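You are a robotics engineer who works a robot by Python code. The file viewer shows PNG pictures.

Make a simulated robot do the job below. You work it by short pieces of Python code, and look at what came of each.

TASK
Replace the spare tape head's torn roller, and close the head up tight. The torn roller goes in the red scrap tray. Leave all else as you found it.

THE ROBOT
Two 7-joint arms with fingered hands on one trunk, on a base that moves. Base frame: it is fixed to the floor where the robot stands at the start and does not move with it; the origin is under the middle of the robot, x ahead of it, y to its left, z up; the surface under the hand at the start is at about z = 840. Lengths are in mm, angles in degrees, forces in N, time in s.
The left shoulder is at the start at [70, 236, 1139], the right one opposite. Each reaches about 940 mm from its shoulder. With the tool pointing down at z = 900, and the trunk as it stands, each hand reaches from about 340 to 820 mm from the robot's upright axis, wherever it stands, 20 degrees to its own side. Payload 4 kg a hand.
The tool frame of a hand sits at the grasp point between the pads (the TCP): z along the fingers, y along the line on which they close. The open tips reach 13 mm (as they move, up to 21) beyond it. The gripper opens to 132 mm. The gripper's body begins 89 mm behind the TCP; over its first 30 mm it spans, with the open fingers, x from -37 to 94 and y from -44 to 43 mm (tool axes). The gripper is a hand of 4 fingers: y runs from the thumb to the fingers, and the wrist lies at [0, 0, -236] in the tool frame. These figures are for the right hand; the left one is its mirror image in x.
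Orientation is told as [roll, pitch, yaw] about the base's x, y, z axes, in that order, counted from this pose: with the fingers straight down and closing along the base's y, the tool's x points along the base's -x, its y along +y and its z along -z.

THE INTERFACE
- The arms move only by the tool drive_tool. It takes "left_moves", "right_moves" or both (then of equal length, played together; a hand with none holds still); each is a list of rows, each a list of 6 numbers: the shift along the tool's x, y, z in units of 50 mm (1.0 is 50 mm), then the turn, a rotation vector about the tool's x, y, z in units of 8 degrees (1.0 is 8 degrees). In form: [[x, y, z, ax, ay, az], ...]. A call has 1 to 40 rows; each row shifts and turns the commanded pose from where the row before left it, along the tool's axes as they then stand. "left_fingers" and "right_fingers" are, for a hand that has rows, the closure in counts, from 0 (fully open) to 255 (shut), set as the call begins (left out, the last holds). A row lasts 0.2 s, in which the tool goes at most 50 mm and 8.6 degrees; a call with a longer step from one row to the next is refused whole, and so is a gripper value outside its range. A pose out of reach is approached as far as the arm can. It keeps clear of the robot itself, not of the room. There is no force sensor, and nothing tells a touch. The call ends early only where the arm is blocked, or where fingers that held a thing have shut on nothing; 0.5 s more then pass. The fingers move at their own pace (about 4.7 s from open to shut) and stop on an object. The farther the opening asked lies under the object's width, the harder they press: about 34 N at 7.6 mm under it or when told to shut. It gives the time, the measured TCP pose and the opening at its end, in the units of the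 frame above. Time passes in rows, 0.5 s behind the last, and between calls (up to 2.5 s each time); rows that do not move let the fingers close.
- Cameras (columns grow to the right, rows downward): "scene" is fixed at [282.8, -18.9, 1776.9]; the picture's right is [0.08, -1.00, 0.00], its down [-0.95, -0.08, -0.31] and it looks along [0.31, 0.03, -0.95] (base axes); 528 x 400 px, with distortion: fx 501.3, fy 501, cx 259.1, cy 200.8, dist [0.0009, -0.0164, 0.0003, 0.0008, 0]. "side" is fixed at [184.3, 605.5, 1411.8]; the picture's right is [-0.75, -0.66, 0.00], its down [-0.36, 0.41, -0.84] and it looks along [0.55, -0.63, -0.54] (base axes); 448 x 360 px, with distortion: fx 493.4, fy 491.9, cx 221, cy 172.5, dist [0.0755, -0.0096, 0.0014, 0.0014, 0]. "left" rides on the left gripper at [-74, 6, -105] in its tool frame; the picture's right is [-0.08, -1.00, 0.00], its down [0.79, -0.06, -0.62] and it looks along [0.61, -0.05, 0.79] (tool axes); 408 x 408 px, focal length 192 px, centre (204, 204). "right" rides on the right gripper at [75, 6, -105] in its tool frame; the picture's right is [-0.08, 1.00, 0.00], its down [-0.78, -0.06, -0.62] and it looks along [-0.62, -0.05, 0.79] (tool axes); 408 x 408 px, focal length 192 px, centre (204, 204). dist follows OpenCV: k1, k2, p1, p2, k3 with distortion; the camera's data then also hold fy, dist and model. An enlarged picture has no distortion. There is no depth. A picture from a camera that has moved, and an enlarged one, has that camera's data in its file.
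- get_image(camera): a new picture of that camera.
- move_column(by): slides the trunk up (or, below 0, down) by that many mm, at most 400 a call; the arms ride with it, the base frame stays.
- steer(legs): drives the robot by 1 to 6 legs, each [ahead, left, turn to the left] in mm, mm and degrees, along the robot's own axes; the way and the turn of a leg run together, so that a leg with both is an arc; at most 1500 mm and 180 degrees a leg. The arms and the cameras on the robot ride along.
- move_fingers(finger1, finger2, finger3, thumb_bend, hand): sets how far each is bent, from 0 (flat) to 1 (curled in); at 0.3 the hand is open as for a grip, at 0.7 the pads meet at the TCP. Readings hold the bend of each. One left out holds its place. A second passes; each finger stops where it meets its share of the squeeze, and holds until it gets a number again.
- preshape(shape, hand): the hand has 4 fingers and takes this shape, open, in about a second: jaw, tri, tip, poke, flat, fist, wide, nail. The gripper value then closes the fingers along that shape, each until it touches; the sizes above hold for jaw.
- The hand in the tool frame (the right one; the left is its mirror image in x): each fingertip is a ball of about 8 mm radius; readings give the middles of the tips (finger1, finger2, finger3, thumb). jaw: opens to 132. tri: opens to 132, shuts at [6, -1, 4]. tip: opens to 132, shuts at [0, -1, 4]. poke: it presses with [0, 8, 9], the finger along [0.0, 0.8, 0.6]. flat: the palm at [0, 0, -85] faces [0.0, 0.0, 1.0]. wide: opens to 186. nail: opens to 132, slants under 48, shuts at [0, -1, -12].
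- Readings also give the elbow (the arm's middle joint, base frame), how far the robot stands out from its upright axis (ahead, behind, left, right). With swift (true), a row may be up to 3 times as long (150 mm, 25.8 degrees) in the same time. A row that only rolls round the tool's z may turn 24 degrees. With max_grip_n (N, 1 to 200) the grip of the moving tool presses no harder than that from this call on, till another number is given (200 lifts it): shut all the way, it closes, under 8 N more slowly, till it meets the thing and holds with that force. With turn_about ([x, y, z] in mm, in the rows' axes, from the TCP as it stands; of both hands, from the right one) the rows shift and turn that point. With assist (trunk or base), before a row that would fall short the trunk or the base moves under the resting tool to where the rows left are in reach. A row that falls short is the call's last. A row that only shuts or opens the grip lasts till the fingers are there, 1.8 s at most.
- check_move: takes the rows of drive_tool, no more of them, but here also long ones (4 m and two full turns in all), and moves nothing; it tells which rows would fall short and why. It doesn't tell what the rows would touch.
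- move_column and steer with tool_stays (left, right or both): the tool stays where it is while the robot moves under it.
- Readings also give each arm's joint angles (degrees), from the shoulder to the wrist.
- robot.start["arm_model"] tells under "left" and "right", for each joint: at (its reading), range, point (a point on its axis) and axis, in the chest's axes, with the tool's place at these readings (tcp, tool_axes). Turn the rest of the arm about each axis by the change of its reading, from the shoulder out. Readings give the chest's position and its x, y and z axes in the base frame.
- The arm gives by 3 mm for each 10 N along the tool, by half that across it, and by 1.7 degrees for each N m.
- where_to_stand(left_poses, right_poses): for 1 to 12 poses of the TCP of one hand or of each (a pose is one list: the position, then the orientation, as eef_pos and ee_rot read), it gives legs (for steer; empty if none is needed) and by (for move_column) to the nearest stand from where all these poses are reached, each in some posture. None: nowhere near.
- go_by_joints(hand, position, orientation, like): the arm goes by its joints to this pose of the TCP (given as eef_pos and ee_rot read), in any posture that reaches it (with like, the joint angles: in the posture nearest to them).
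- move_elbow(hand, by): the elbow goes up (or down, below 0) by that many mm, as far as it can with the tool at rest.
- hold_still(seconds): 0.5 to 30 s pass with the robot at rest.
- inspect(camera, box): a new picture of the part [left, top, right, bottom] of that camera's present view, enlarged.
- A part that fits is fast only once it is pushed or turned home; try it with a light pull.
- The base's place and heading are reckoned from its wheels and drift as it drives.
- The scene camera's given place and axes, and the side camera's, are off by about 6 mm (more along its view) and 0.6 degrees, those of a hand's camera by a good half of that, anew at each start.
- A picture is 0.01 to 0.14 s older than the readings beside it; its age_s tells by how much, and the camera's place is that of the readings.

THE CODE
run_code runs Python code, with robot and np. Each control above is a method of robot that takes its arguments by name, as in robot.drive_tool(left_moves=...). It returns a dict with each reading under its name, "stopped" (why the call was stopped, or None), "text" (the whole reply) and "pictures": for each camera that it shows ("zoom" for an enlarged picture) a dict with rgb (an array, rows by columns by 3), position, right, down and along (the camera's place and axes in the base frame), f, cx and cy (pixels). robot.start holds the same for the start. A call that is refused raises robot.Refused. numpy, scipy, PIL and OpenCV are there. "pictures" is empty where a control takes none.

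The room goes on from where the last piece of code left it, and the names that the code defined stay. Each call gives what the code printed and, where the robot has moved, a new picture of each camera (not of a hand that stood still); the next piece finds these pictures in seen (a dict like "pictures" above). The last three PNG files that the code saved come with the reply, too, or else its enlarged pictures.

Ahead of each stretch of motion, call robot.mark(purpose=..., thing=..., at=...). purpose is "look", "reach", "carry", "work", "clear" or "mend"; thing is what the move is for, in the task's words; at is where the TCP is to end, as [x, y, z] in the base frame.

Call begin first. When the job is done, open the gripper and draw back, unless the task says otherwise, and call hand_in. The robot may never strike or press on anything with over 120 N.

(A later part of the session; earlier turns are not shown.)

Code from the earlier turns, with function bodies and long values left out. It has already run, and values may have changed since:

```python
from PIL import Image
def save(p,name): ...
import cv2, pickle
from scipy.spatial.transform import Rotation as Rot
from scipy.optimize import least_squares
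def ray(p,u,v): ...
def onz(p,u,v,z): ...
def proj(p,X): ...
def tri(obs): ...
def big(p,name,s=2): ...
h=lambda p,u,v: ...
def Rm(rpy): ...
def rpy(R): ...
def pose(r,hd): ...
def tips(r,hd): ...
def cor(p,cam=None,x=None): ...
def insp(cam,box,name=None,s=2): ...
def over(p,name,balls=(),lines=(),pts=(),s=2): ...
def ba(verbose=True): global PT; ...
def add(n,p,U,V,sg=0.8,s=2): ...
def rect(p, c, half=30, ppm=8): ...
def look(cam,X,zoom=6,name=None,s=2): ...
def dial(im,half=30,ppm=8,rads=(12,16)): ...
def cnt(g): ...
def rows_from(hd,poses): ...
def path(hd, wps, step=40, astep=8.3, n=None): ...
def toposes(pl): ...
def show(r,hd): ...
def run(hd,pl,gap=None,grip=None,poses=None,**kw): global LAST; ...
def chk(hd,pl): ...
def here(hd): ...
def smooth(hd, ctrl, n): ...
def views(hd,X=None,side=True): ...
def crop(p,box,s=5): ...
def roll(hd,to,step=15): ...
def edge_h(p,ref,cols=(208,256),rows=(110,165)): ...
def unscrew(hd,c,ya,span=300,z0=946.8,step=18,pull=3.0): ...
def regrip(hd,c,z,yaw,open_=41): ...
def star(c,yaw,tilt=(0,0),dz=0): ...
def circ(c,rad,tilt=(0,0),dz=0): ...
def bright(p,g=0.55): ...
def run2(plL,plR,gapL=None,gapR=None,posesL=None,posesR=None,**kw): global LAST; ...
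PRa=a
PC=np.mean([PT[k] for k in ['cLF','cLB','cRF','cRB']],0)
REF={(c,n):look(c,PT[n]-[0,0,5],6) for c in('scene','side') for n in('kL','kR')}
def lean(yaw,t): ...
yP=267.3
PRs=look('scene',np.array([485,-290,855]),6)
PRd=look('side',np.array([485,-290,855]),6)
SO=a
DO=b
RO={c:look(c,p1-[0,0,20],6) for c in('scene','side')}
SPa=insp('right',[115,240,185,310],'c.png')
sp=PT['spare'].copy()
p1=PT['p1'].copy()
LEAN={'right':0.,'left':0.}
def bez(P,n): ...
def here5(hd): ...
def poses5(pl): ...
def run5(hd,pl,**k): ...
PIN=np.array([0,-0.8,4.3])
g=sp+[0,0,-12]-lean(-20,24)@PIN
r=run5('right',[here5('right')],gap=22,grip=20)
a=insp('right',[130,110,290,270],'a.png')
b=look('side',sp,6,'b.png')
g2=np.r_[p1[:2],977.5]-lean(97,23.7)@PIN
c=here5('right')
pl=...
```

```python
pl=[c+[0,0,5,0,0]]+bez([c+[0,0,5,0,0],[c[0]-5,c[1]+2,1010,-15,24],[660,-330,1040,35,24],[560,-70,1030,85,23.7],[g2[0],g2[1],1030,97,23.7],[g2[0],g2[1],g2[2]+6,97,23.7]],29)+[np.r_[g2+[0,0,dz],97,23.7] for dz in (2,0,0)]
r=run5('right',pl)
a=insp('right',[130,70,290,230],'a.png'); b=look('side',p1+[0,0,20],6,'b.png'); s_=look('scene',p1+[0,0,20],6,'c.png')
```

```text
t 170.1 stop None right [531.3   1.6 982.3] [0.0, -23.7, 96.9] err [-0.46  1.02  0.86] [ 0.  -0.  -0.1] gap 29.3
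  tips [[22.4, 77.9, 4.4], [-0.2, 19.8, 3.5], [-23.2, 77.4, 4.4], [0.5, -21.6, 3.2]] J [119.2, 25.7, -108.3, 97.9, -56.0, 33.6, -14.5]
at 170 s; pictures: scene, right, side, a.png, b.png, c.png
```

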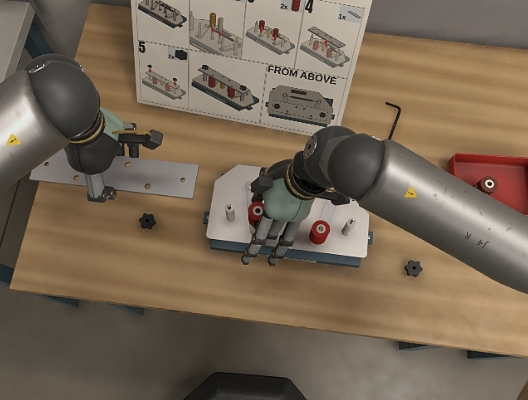

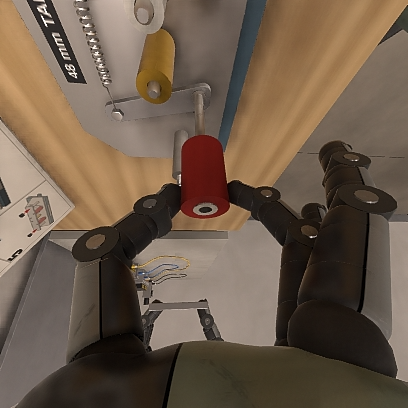

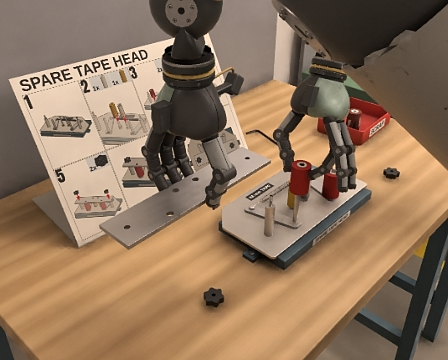

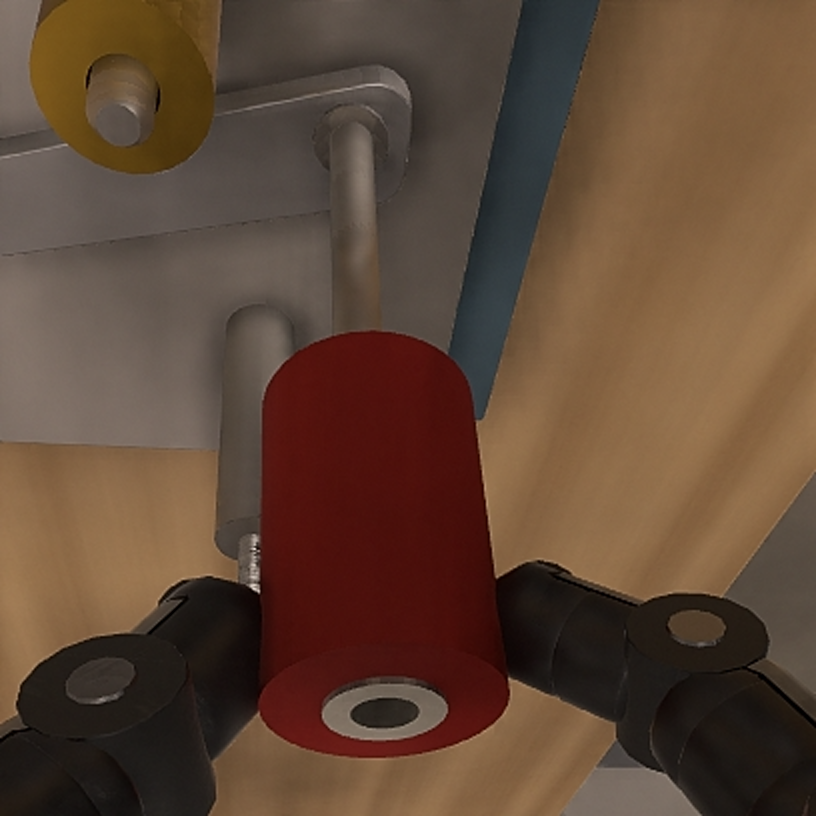

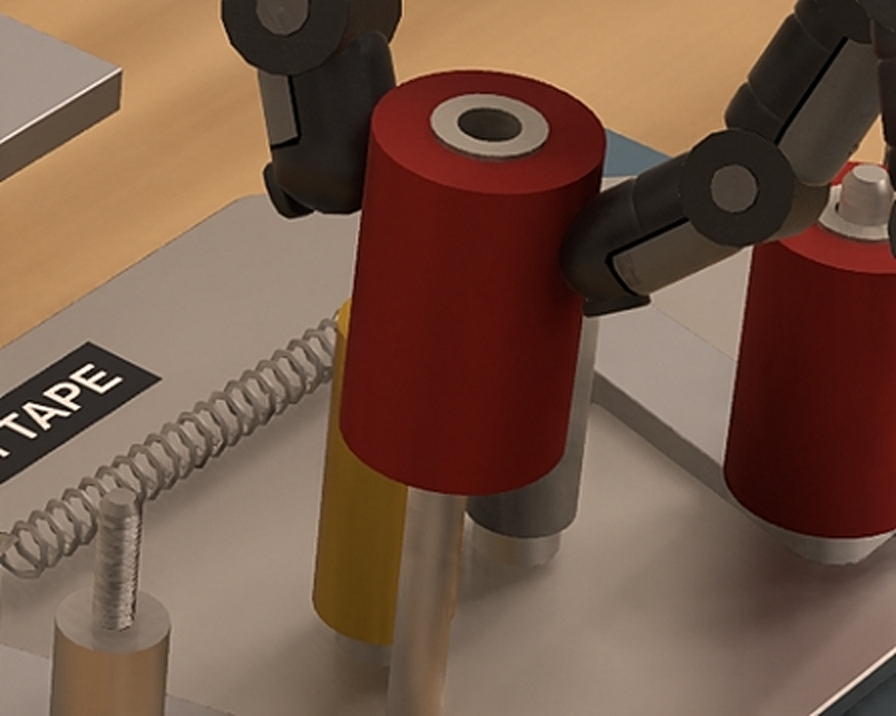

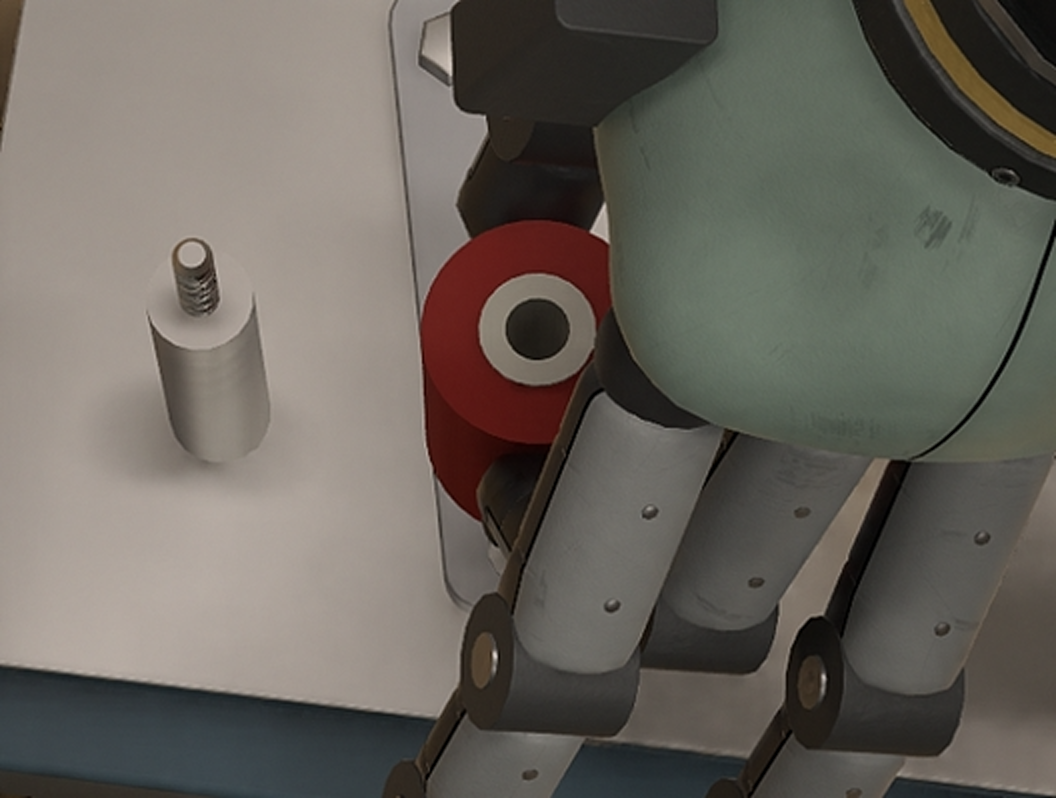

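```python
X,e=tri([h(cor(b),490,125),h(cor(s_),537.5,329)]); pinx,_=tri([h(cor(SO),298,386),h(cor(DO),461,287)]); print(X,e,X-pinx)
print('stud',tri([h(cor(b),120,497),h(cor(s_),192.5,254)]))
Ls=[circ(X-[0,0,1],16),circ(X-[0,0,50],16),circ(X,4.5),circ(pinx,4),circ(pinx-[0,0,20],4),circ(pinx-[0,0,57],4)]
over(a,'a.png',lines=Ls);over(b,'b.png',lines=Ls);over(s_,'c.png',lines=Ls)
```

```text
[530.7    1.19 990.93] [0.2, 0.2] [-1.85 -0.99 59.64]
stud (array([551.99,  53.27, 946.36]), [0.1, 0.1])
at 170 s; pictures: a.png, b.png, c.png
```

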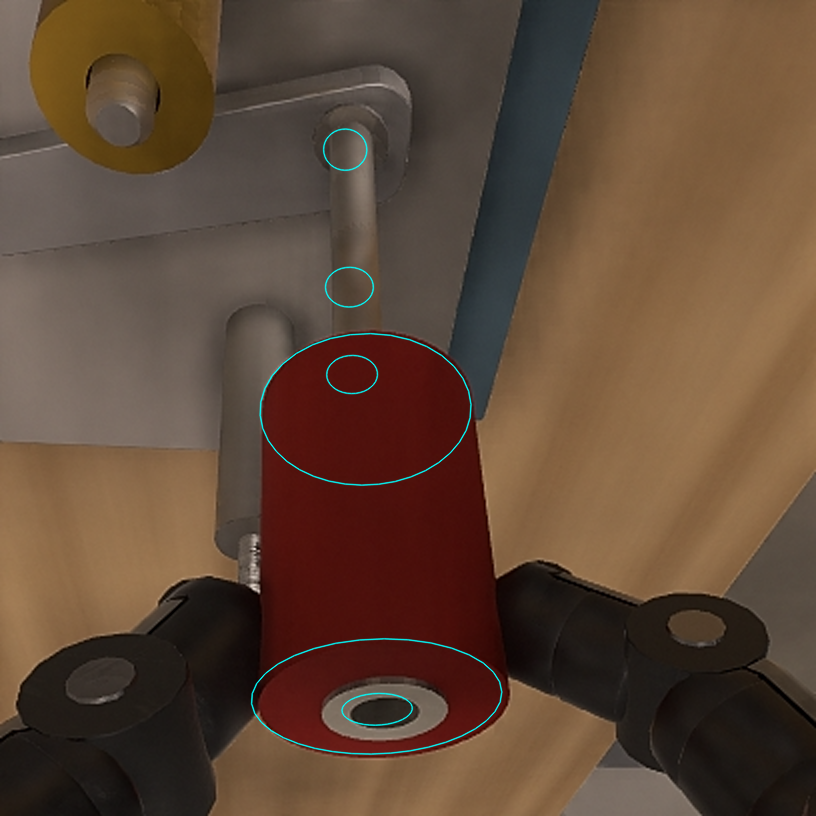

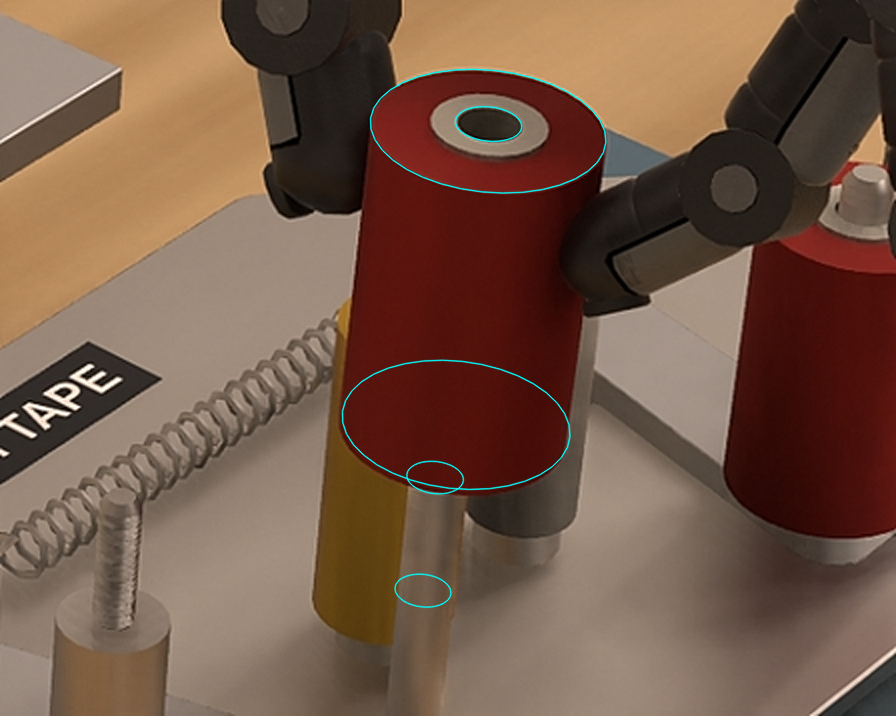

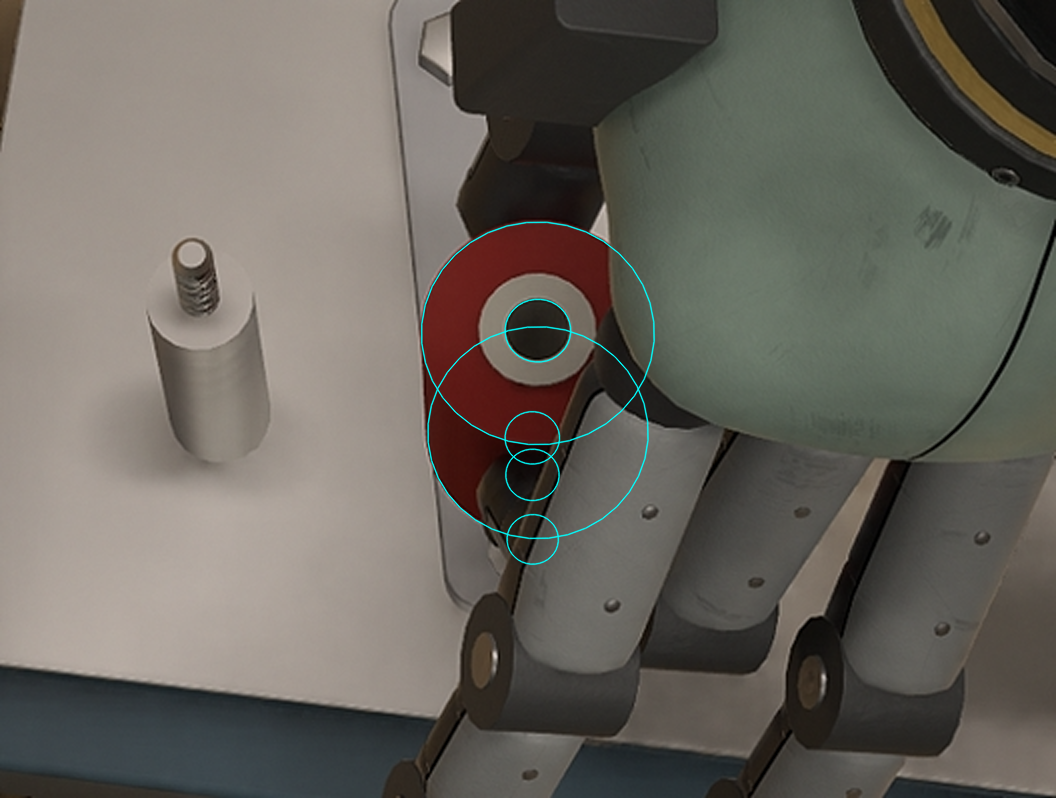

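```python
def blob(p,X,dark=True,rad_mm=6.3):
    q=cor(p); u=proj(q,X); im=np.asarray(p['rgb']).astype(float)[...,1]
    for it in range(3):
        poly=proj(q,circ(X,rad_mm))-proj(q,X)+u-0.5
        m=np.zeros(im.shape,np.uint8); cv2.fillPoly(m,[np.round(poly*16).astype(np.int32)],1,shift=4); m=m>0
        v=im[m]; th=(np.percentile(v,10)+np.percentile(v,90))/2
        k=((im<th) if dark else (im>th))&m
        n,lab,stt,cen=cv2.connectedComponentsWithStats(k.astype(np.uint8)); i=1+np.argmax(stt[1:,4]); u=cen[i]+0.5
    return (q,u[0],u[1])
print(tri([blob(b,X),blob(s_,X)]))
c=here5('right')
r=run5('right',[c+[1.6,.8,-2,0,0],c+[1.6,.8,-4,0,0],c+[1.6,.8,-5,0,0]])
def rollerpos(Xg):
    b=look('side',p1+[0,0,20],6,'b.png'); s_=look('scene',p1+[0,0,20],6,'c.png')
    X,e=tri([blob(b,Xg),blob(s_,Xg)]); print('top',X,e,'off pin',X-pinx); return X
X=rollerpos(X+[1.6,.8,-5])
```

```text
(array([530.69,   1.17, 990.94]), [0.2, 0.2])
t 170.9 stop None right [532.9   0.2 977.5] [0.1, -23.7, 96.9] err [-0.46 -1.18  1.06] [-0.01  0.09 -0.06] gap 29.3
  tips [[22.4, 77.9, 4.4], [-0.2, 19.8, 3.5], [-23.2, 77.4, 4.4], [0.5, -21.6, 3.2]] J [118.6, 25.4, -108.6, 97.3, -55.8, 33.3, -14.9]
top [533.43   1.34 986.35] [0.2, 0.2] off pin [ 0.88 -0.83 55.06]
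at 171 s; pictures: scene, right, side, b.png, c.png
```

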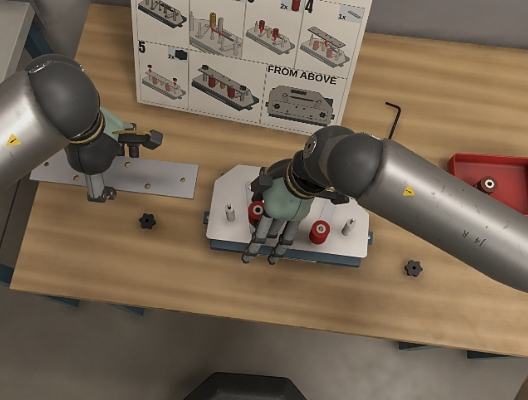

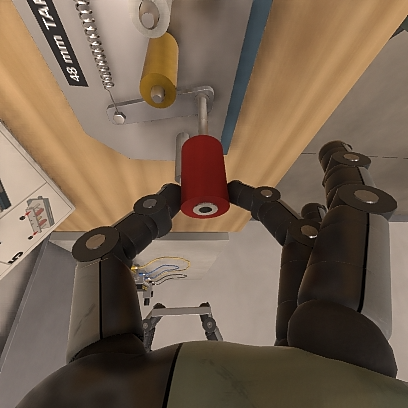

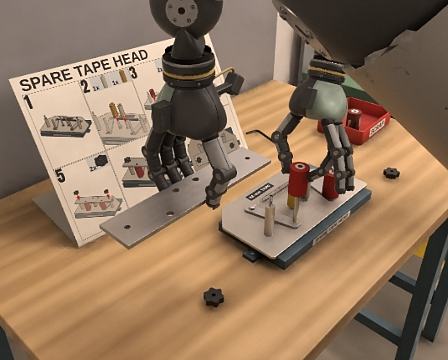

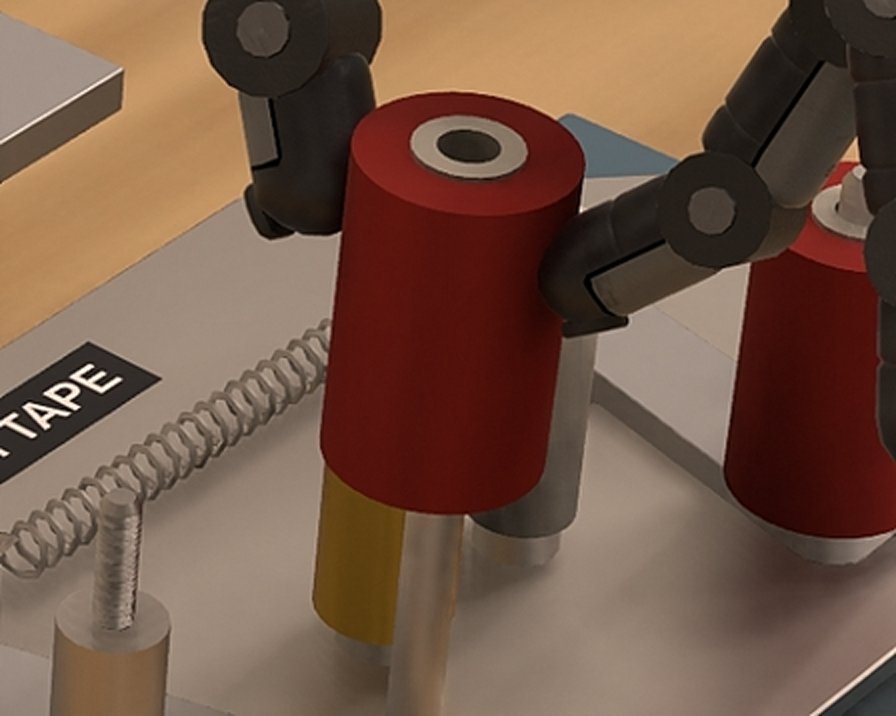

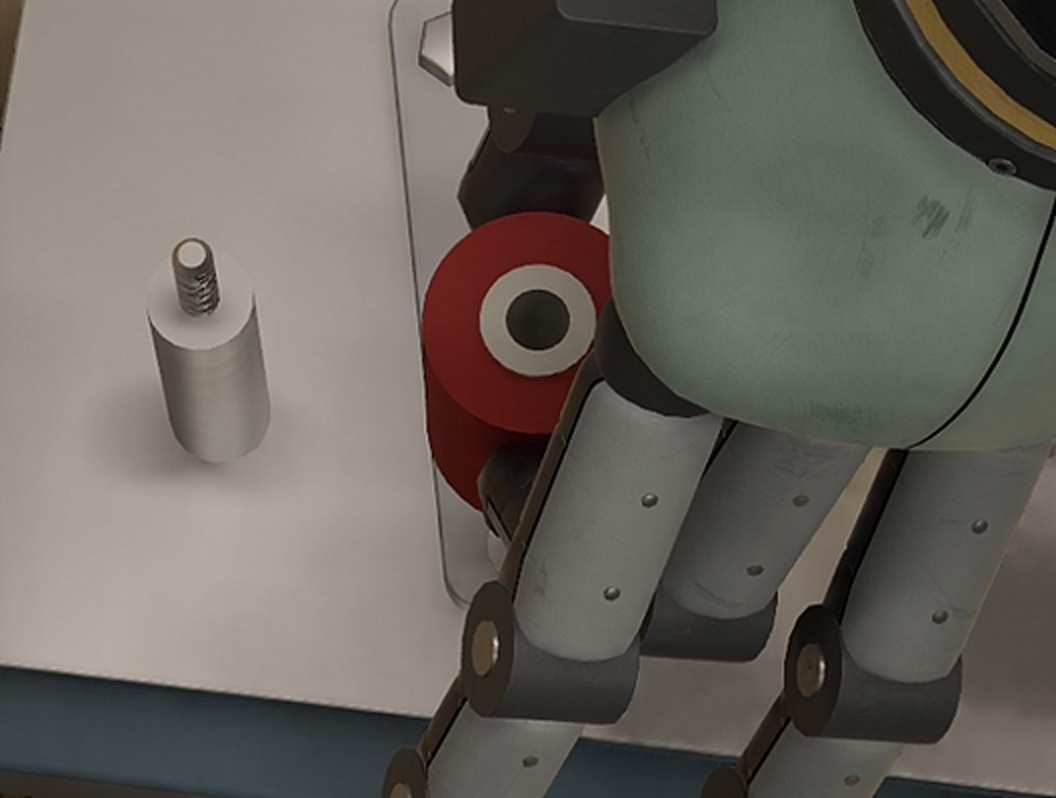

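```python
c=here5('right')
r=run5('right',[c+[-.6,.4,-dz,0,0] for dz in (1.5,3,4.5,6,8,10)])
X=rollerpos(X+[-.6,.4,-10])
```

```text
t 172.4 stop None right [533.8   1.7 966.8] [0.1, -23.7, 96.9] err [ 1.04 -0.08  0.36] [-0.01  0.09 -0.06] gap 29.2
  tips [[22.4, 77.9, 4.4], [-0.2, 19.8, 3.5], [-23.2, 77.4, 4.4], [0.5, -21.6, 3.2]] J [117.6, 25.5, -108.8, 97.9, -55.3, 32.1, -14.8]
top [532.55   2.52 975.77] [0.1, 0.1] off pin [-0.    0.34 44.47]
at 172 s; pictures: scene, right, side, b.png, c.png
```

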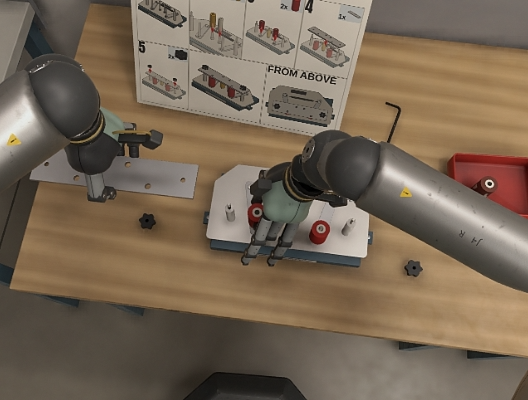

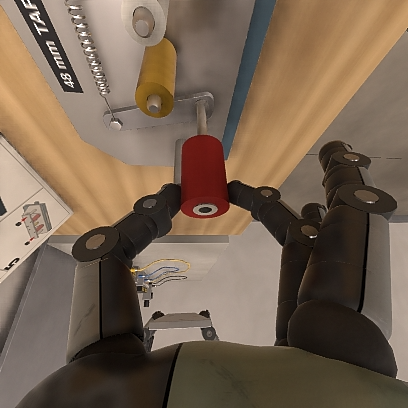

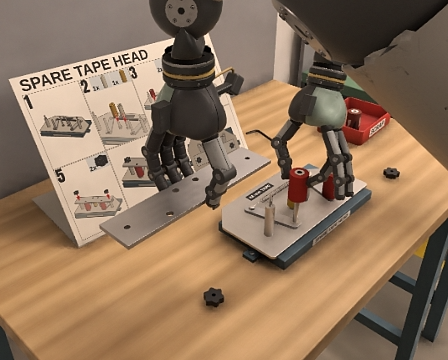

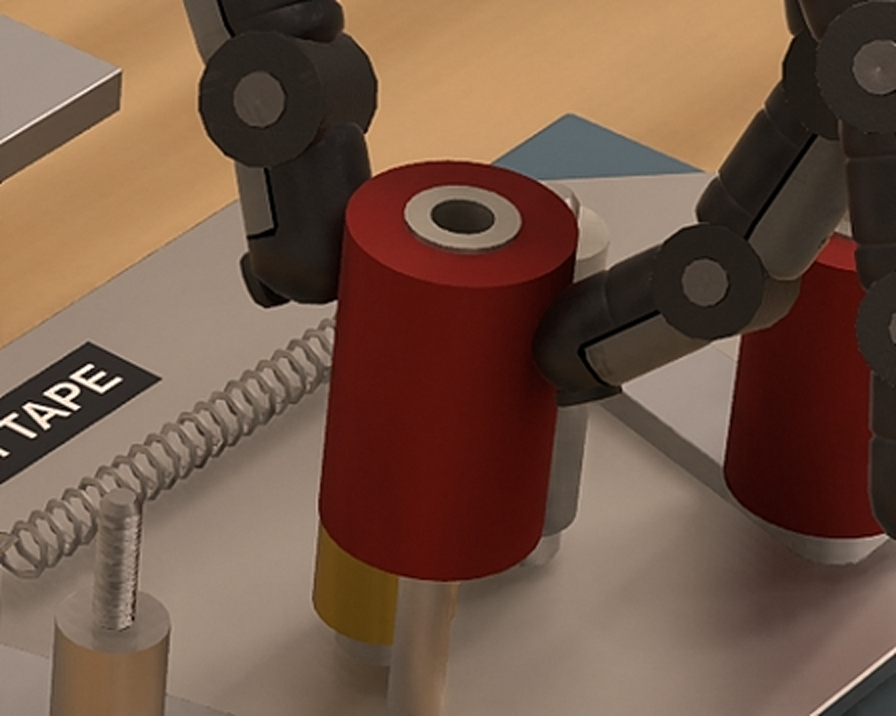

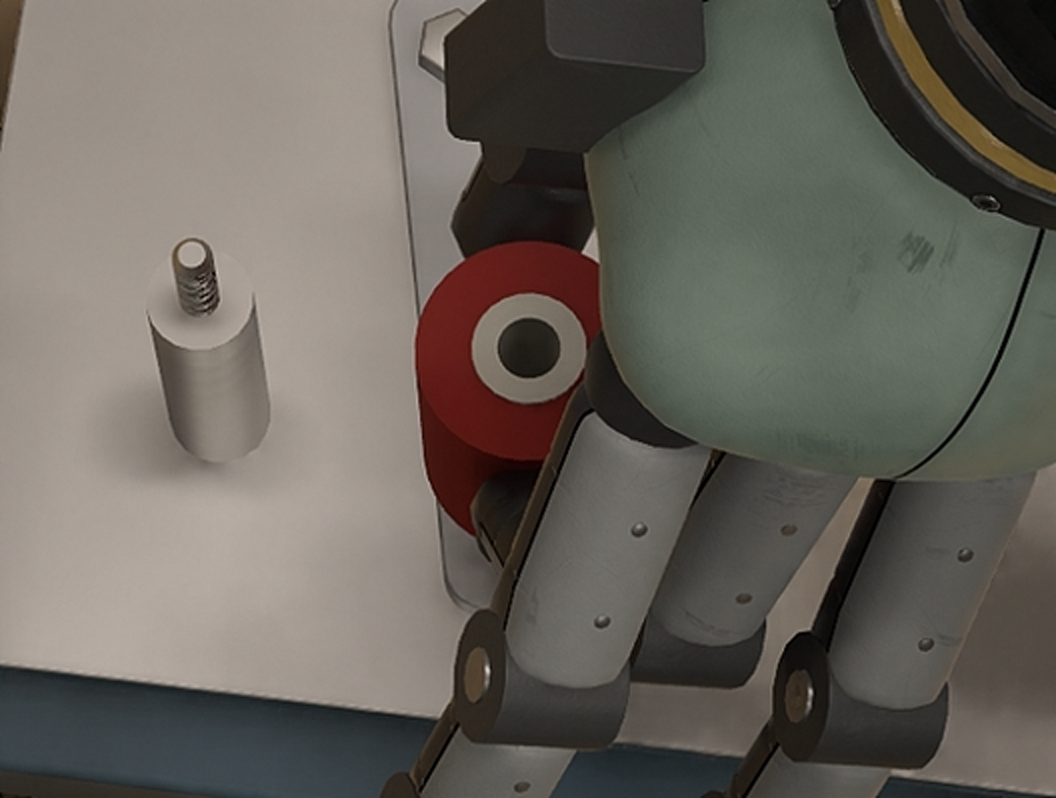

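```python
c=here5('right')
r=run5('right',[c+[0,-.2,-dz,0,0] for dz in (3,8,15,23,31,38,44,48,50.5,52,52.7)])
a=insp('right',[130,110,290,270],'a.png')
N={cam:look(cam,p1-[0,0,20],6) for cam in('scene','side')}
Image.fromarray(np.hstack([RO['side']['rgb'],N['side']['rgb']]).astype(np.uint8)).save('b.png')
Image.fromarray(np.hstack([RO['scene']['rgb'],N['scene']['rgb']]).astype(np.uint8)).save('c.png'); print(RO['side']['cy'],N['side']['cy'])
```

```text
t 174.7 stop None right [533.2   2.2 914.6] [0.1, -23.7, 96.9] err [0.44 0.62 0.86] [-0.01  0.09 -0.06] gap 29.2
  tips [[22.4, 77.9, 4.4], [-0.2, 19.8, 3.5], [-23.2, 77.4, 4.4], [0.5, -21.6, 3.2]] J [113.3, 25.4, -111.8, 98.8, -51.3, 27.2, -15.4]
-3.1 -9.1
at 175 s; pictures: scene, right, side, a.png, b.png, c.png
```

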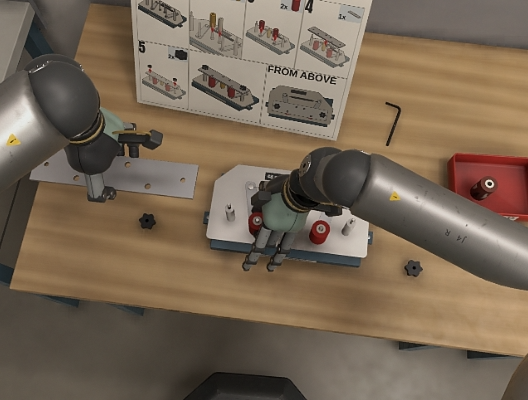

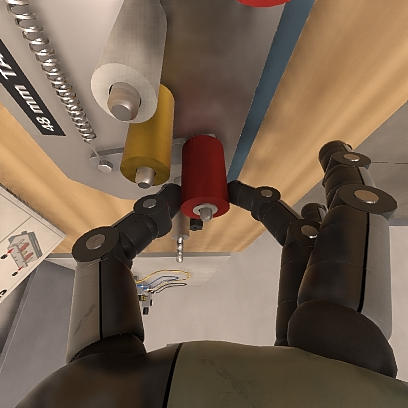

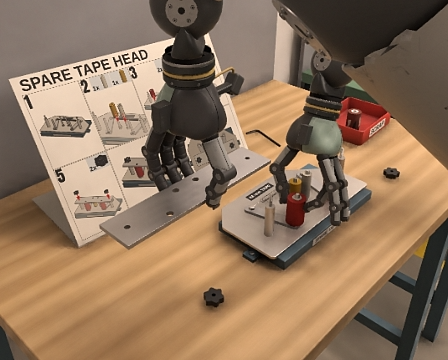

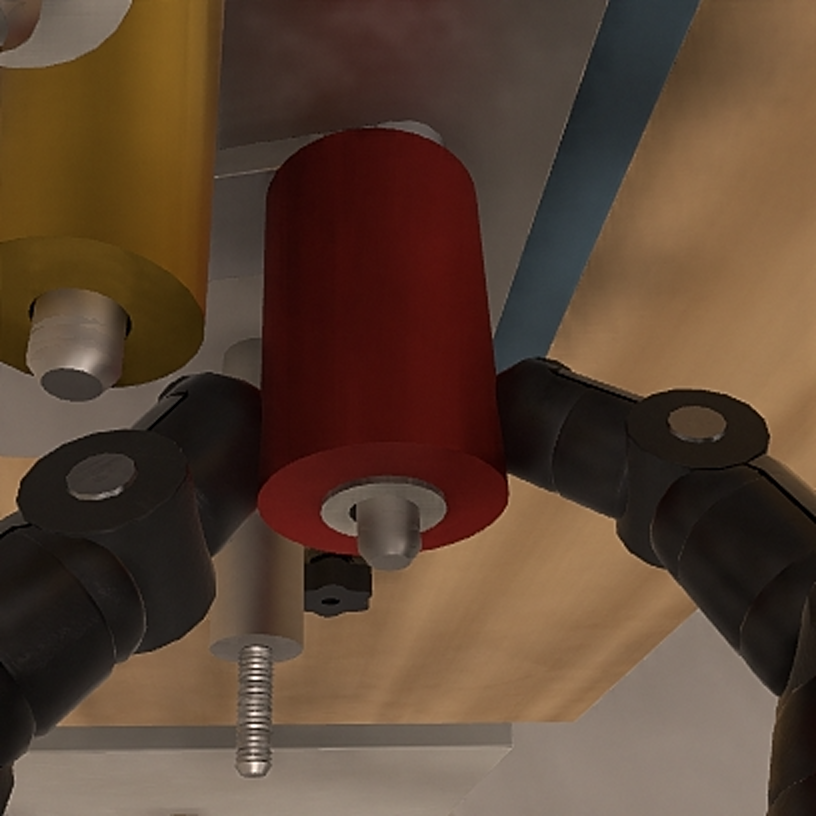

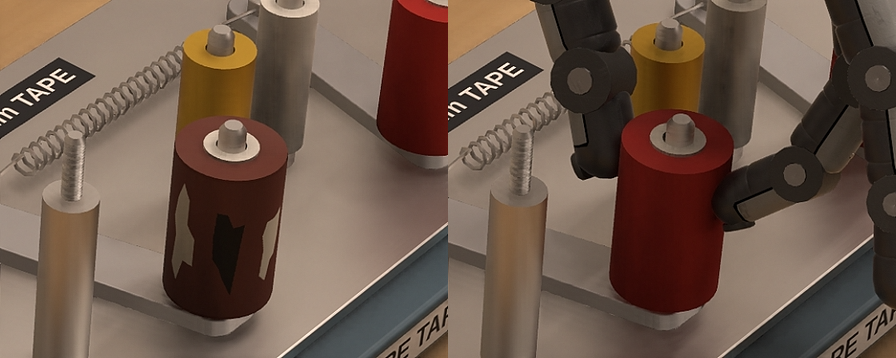

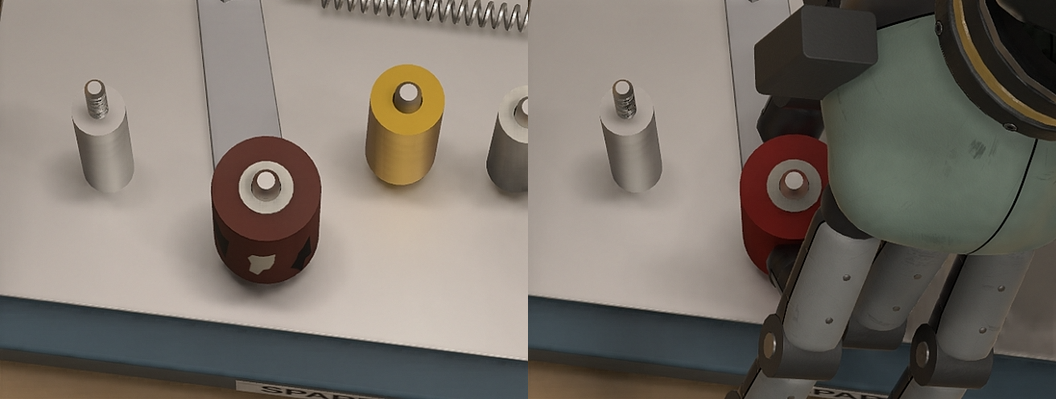

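```python
robot.mark(purpose='clear',thing='new roller',at=[530,-20,985])
r=run5('right',[here5('right')],gap=48,grip=200)
big(look('side',p1-[0,0,20],6),'b.png')
PLs=look('scene',PT['parkL'],6); PLd=look('side',PT['parkL'],6)
XL,e=tri([blob(PLs,PT['parkL'],rad_mm=7),blob(PLd,PT['parkL'],rad_mm=7)]); print(XL,e)
g0=np.array([485,-290,855.]); XR,e=tri([blob(PRs,g0,rad_mm=7),blob(PRd,g0,rad_mm=7)]); print(XR,e, onz(cor(PRa),379/2,388/2,855))
Image.fromarray(np.vstack([np.hstack([dial(rect(PLs,XL)),dial(rect(PRs,XR))]),np.hstack([dial(rect(PLd,XL)),dial(rect(PRd,XR))])])).save('a.png')
```

```text
t 176.4 stop None right [532.8   1.4 915.1] [0.0, -23.7, 96.9] err [ 0.04 -0.18  1.36] [ 0.  -0.  -0.1] gap 48.6
  tips [[23.2, 98.3, -9.1], [0.2, 32.2, 4.4], [-21.7, 100.6, -10.9], [0.6, -34.6, 2.7]] J [113.3, 25.4, -111.8, 98.9, -51.3, 27.1, -15.5]
[536.16 213.06 855.79] [0.1, 0.1]
[ 484.97 -291.71  855.78] [0.2, 0.2] [ 483.79 -292.21  855.  ]
at 176 s; pictures: scene, right, side, b.png, a.png
```

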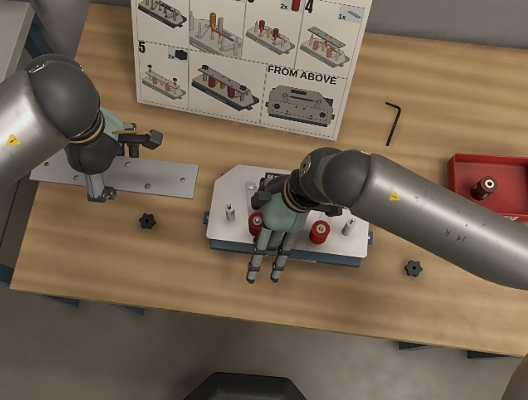

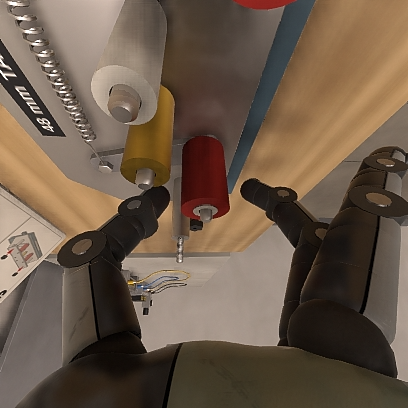

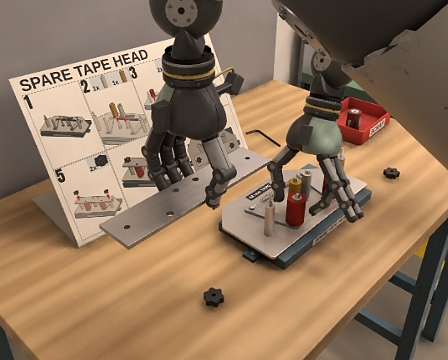

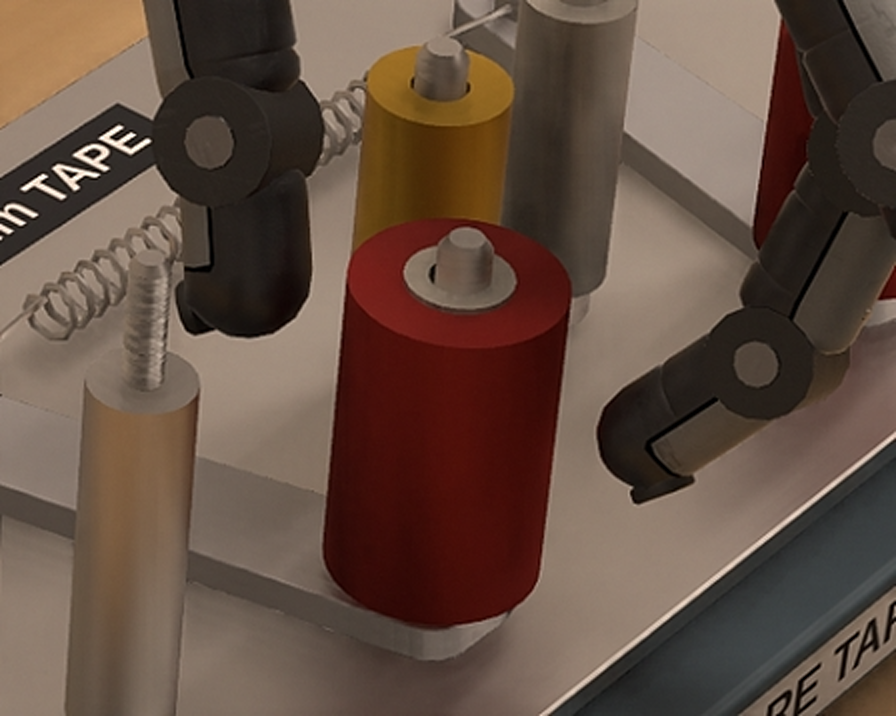

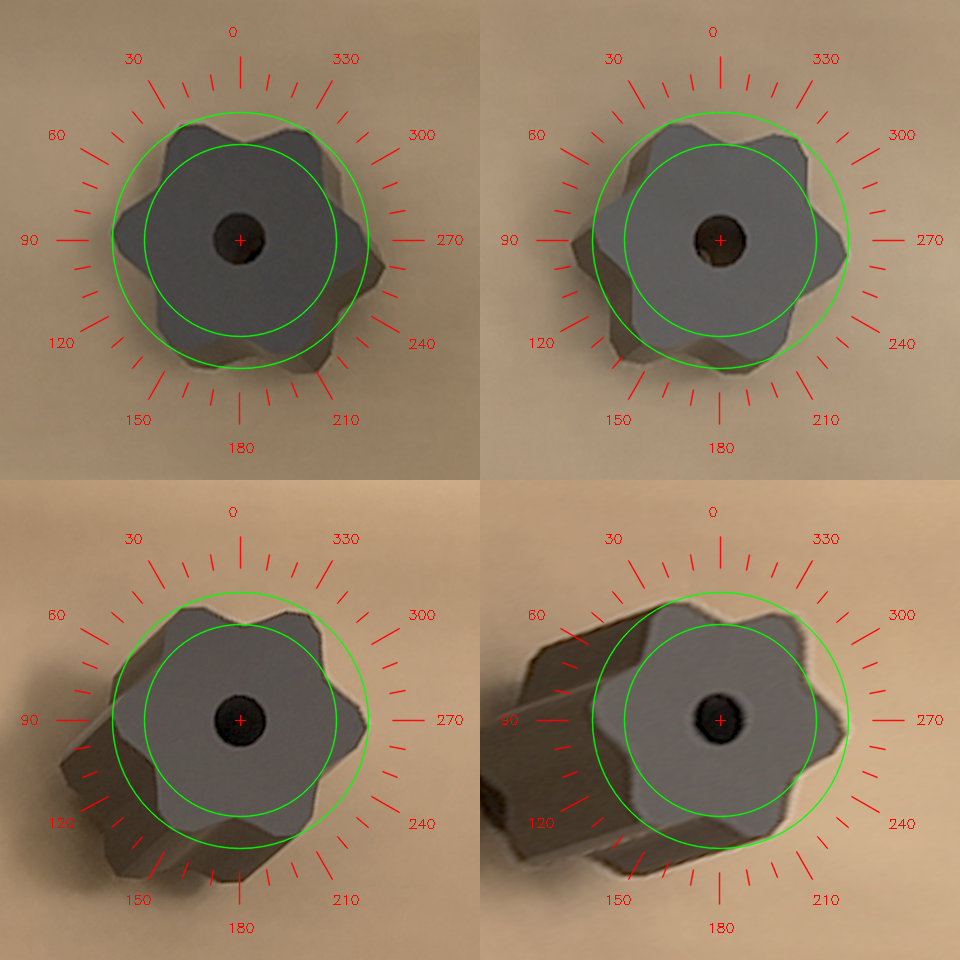

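```python
c=here5('right'); yK=203
plR=[c+[0,0,8,0,0],c+[0,0,24,0,0]]+bez([c+[0,0,24,0,0],[c[0],-5,1010,105,20],[510,-170,1020,155,8],[XR[0],XR[1],1010,200,0],[XR[0],XR[1],940,yK,0],[XR[0],XR[1],878,yK,0]],26)
PT0=np.array([PC[0]+.6,PC[1],960,yP])
plL=[here('left')]*8+bez([here('left'),[555,90,1050,yP],[PT0[0],PT0[1],1040,yP],[PT0[0],PT0[1],966,yP]],18)+[PT0+[0,0,2,0],PT0]
print(np.c_[np.array(plL)[:,1:3],np.array(plR)][::2])
print(robot.check_move(left_moves=rows_from('left',toposes(plL)),right_moves=rows_from('right',poses5(plR)))['text'])
R_=np.array(rows_from('right',poses5(plR))); print(np.linalg.norm(R_[:,:3],axis=1).max(),np.linalg.norm(R_[:,3:],axis=1).max())
robot.mark(purpose='carry',thing='top plate, back onto the head',at=[PC[0],PC[1],933])
r=run2(plL,plR,posesR=poses5(plR)); LEAN['right']=0.
b1=look('side',PT['kL']+[0,-10,0],6,'a.png'); b2=look('side',PT['kR'],6,'b.png'); s_=look('scene',PT['kR']+[0,20,0],6,'c.png')
```

```text
[[ 225.   1050.    532.76    1.58  921.74   97.     23.7 ]
 [ 225.   1050.    532.66    0.17  945.19   98.04   23.27]
 [ 225.   1050.    531.54   -9.24  961.81  102.27   21.86]
 [ 225.   1050.    528.64  -30.44  978.06  110.16   19.65]
 [ 211.92 1049.97  523.71  -64.12  991.23  121.89   16.67]
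 [ 176.09 1049.47  517.03 -107.36  999.32  136.64   13.21]
 [ 130.9  1047.68  509.37 -154.67 1001.04  152.81    9.63]
 [  81.66 1043.49  501.75 -199.71  995.8   168.44    6.37]
 [  34.42 1035.75  495.16 -237.18  983.84  181.76    3.72]
 [  -5.16 1023.82  490.24 -264.16  966.26  191.7     1.86]
 [ -33.23 1008.01  487.15 -280.53  945.02  198.04    0.75]
 [ -48.88  990.03  485.61 -288.47  922.64  201.36    0.22]
 [ -54.46  972.96  485.07 -291.2   901.78  202.67    0.03]
 [ -54.91  962.    484.97 -291.7   884.66  202.98    0.  ]]
every row is in reach
left fingertips at the last pose, as now bent (base frame): [[580.0, -79.0, 955.0], [581.0, -56.0, 955.0], [582.0, -33.0, 955.0], [513.0, -53.0, 956.0]]
right fingertips at the last pose, as now bent (base frame): [[545.0, -374.0, 887.0], [498.0, -321.0, 873.0], [503.0, -394.0, 889.0], [472.0, -260.0, 875.0]]
0.4815910947619397 1.041443393573059
t 183.0 stop None left [547.6 -55.2 959.9] [-0.2, 0.2, -92.4] err [ 0.47 -0.29 -0.1 ] [0.21 0.19 0.3 ] gap 50.1
  tips [[-22.9, 33.2, 5.0], [-0.2, 32.7, 5.0], [23.4, 32.6, 4.9], [-0.9, -34.8, 4.9]] J [123.7, -4.3, -117.3, 77.2, -68.4, 39.2, 168.3]
t 183.0 stop None right [ 485.5 -292.9  876.5] [-0.3, 0.0, -156.8] err [ 0.53 -1.19 -1.5 ] [0.28 0.12 0.2 ] gap 48.6
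  tips [[23.3, 103.6, -12.0], [0.2, 32.2, 4.4], [-23.0, 101.1, -9.7], [0.6, -34.6, 2.7]] J [127.9, 48.1, -131.8, 114.3, -69.1, 17.4, -142.8]
at 183 s; pictures: scene, right, left, side, a.png, b.png, c.png
```

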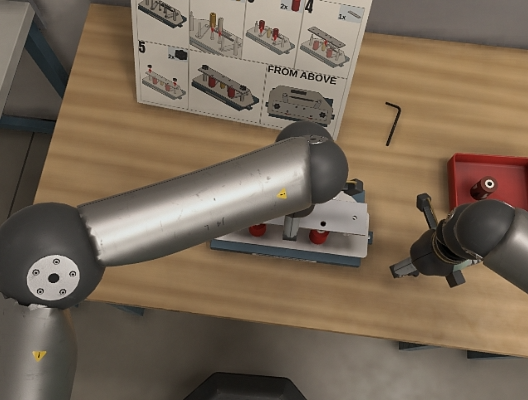

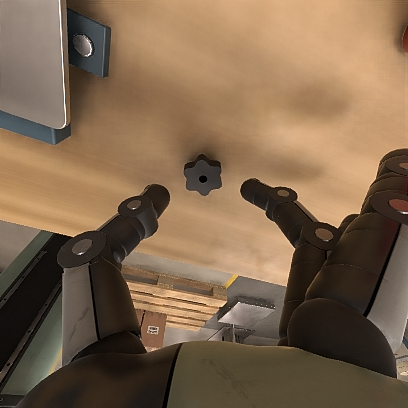

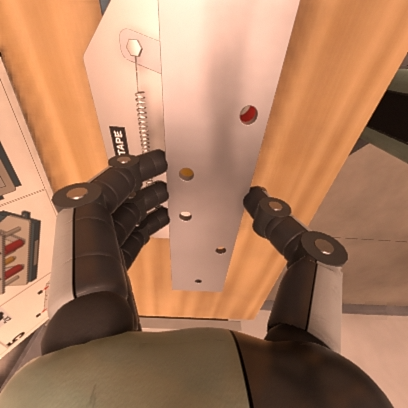

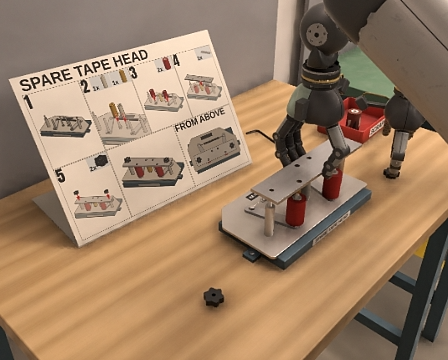

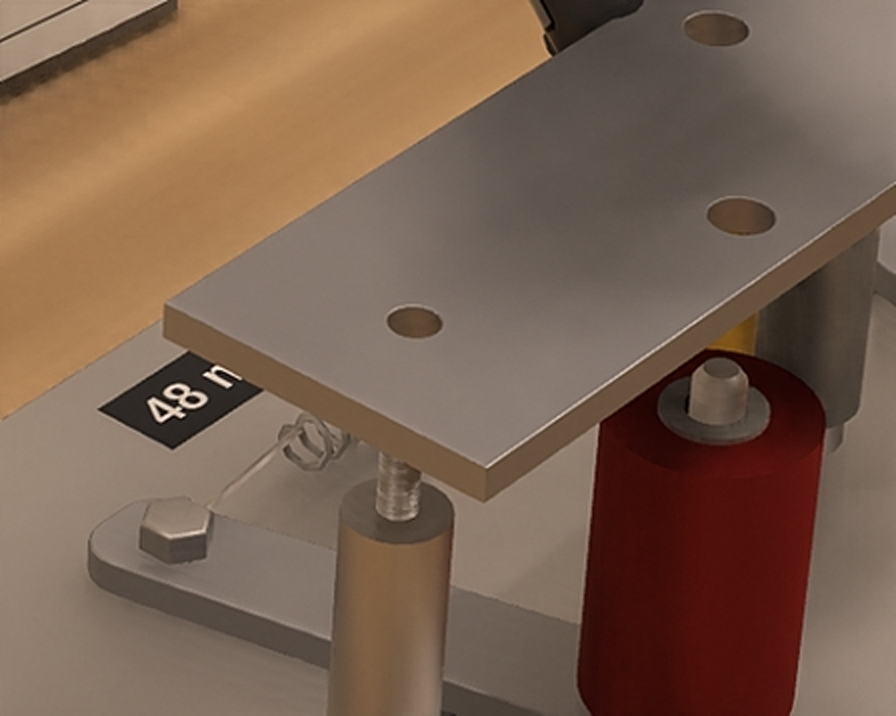

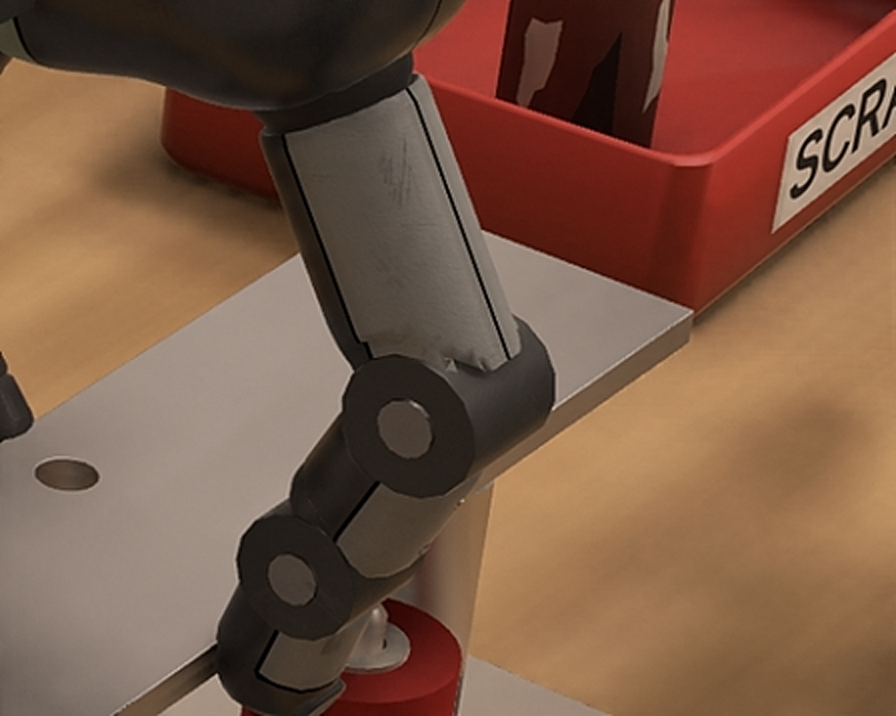

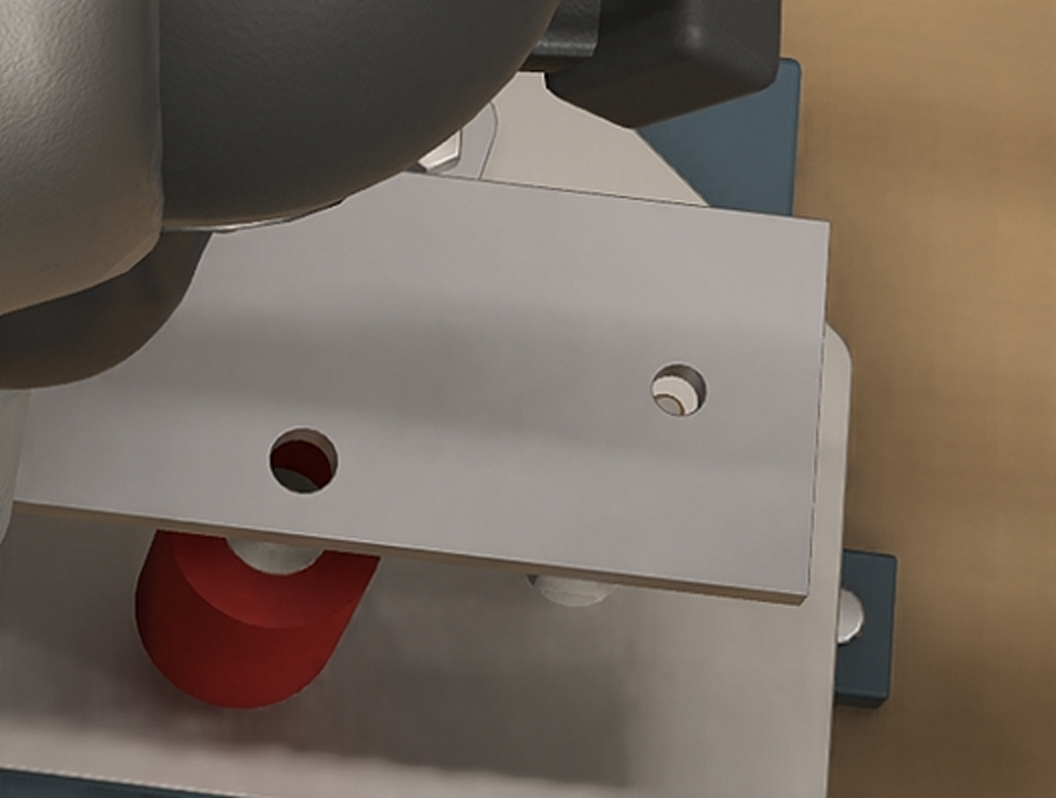

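```python
sL=tri([blob(REF[('scene','kL')],PT['kL'],False,2.6),h(cor(REF[('side','kL')]),*(2*proj(cor(REF[('side','kL')]),PT['kL'])))])[0]
kL,kR=PT['kL'].copy(),PT['kR'].copy(); print(kL,sL,kR)
O=(kL+kR)/2; O[2]=np.mean([PT[k][2] for k in ['cLF','cLB','cRF','cRB']]); eu=(kL-kR); eu[2]=0; eu/=np.linalg.norm(eu); ev=np.cross(eu,[0,0,1.]); M0=np.stack([ev,eu,[0,0,1]],1)
for k in ['kL','kR','p1','p2','p3','p4','cLF','cLB','cRF','cRB']: print(k,M0.T@(PT[k]-O))
MOD={k:np.r_[(M0.T@(PT[k]-O))[:2],0] for k in ['kL','kR','p1','p2','p3','p4','cLF','cLB','cRF','cRB']}
def platefit(obs):
    def W(x,k): return O+x[:3]+Rot.from_rotvec(np.radians(x[3:])).as_matrix()@M0@MOD[k]
    f=lambda x:np.concatenate([proj(cor(p),W(x,k))*2-[u,v] for k,p,u,v in obs])
    s=least_squares(f,np.r_[0,0,20,0,0,0.]); print('shift/rot',s.x,'res',s.fun.round(1))
    for k in('kL','kR'): print(k,'hole minus stud top',W(s.x,k)-PT[k])
    return s.x
x=platefit([('kL',b1,415,321.5),('cLB',b1,163,305),('cLF',b1,487,469),('p1',b1,741,216),('p2',b1,715.5,29),('p3',b2,67,474),('cRF',b2,693,312),('kR',s_,678.5,390),('p4',s_,303.5,460.5),('cRB',s_,830,222),('cRF',s_,807,595)])
```

```text
[551.81  53.18 946.5 ] [551.83  53.29 946.64] [ 541.58 -162.72  946.31]
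kL [  0.   108.07  15.15]
kR [   0.   -108.07   14.96]
p1 [-17.04  56.42   0.09]
p2 [14.89 18.22  0.  ]
p3 [ 14.87 -18.03   0.1 ]
p4 [-17.07 -56.02   0.15]
cLF [-27.79 127.67   0.03]
cLB [ 27.84 127.95   0.13]
cRF [ -27.99 -127.98   -0.11]
cRB [  27.33 -128.03   -0.05]
shift/rot [-0.68  0.43 26.81 -0.04 -0.03  0.21] res [-0.6  1.4  1.1 -2.2  0.7 -0.8 -1.2  1.8 -0.4  0.4 -0.4  0.6  0.2 -1.4 -0.1 -1.2 -0.   0.4 -0.7  1.3  0.8  0.1]
kL hole minus stud top [-1.07  0.45 11.58]
kR hole minus stud top [-0.3   0.41 11.93]
at 183 s; pictures: none, as the robot has not moved
```

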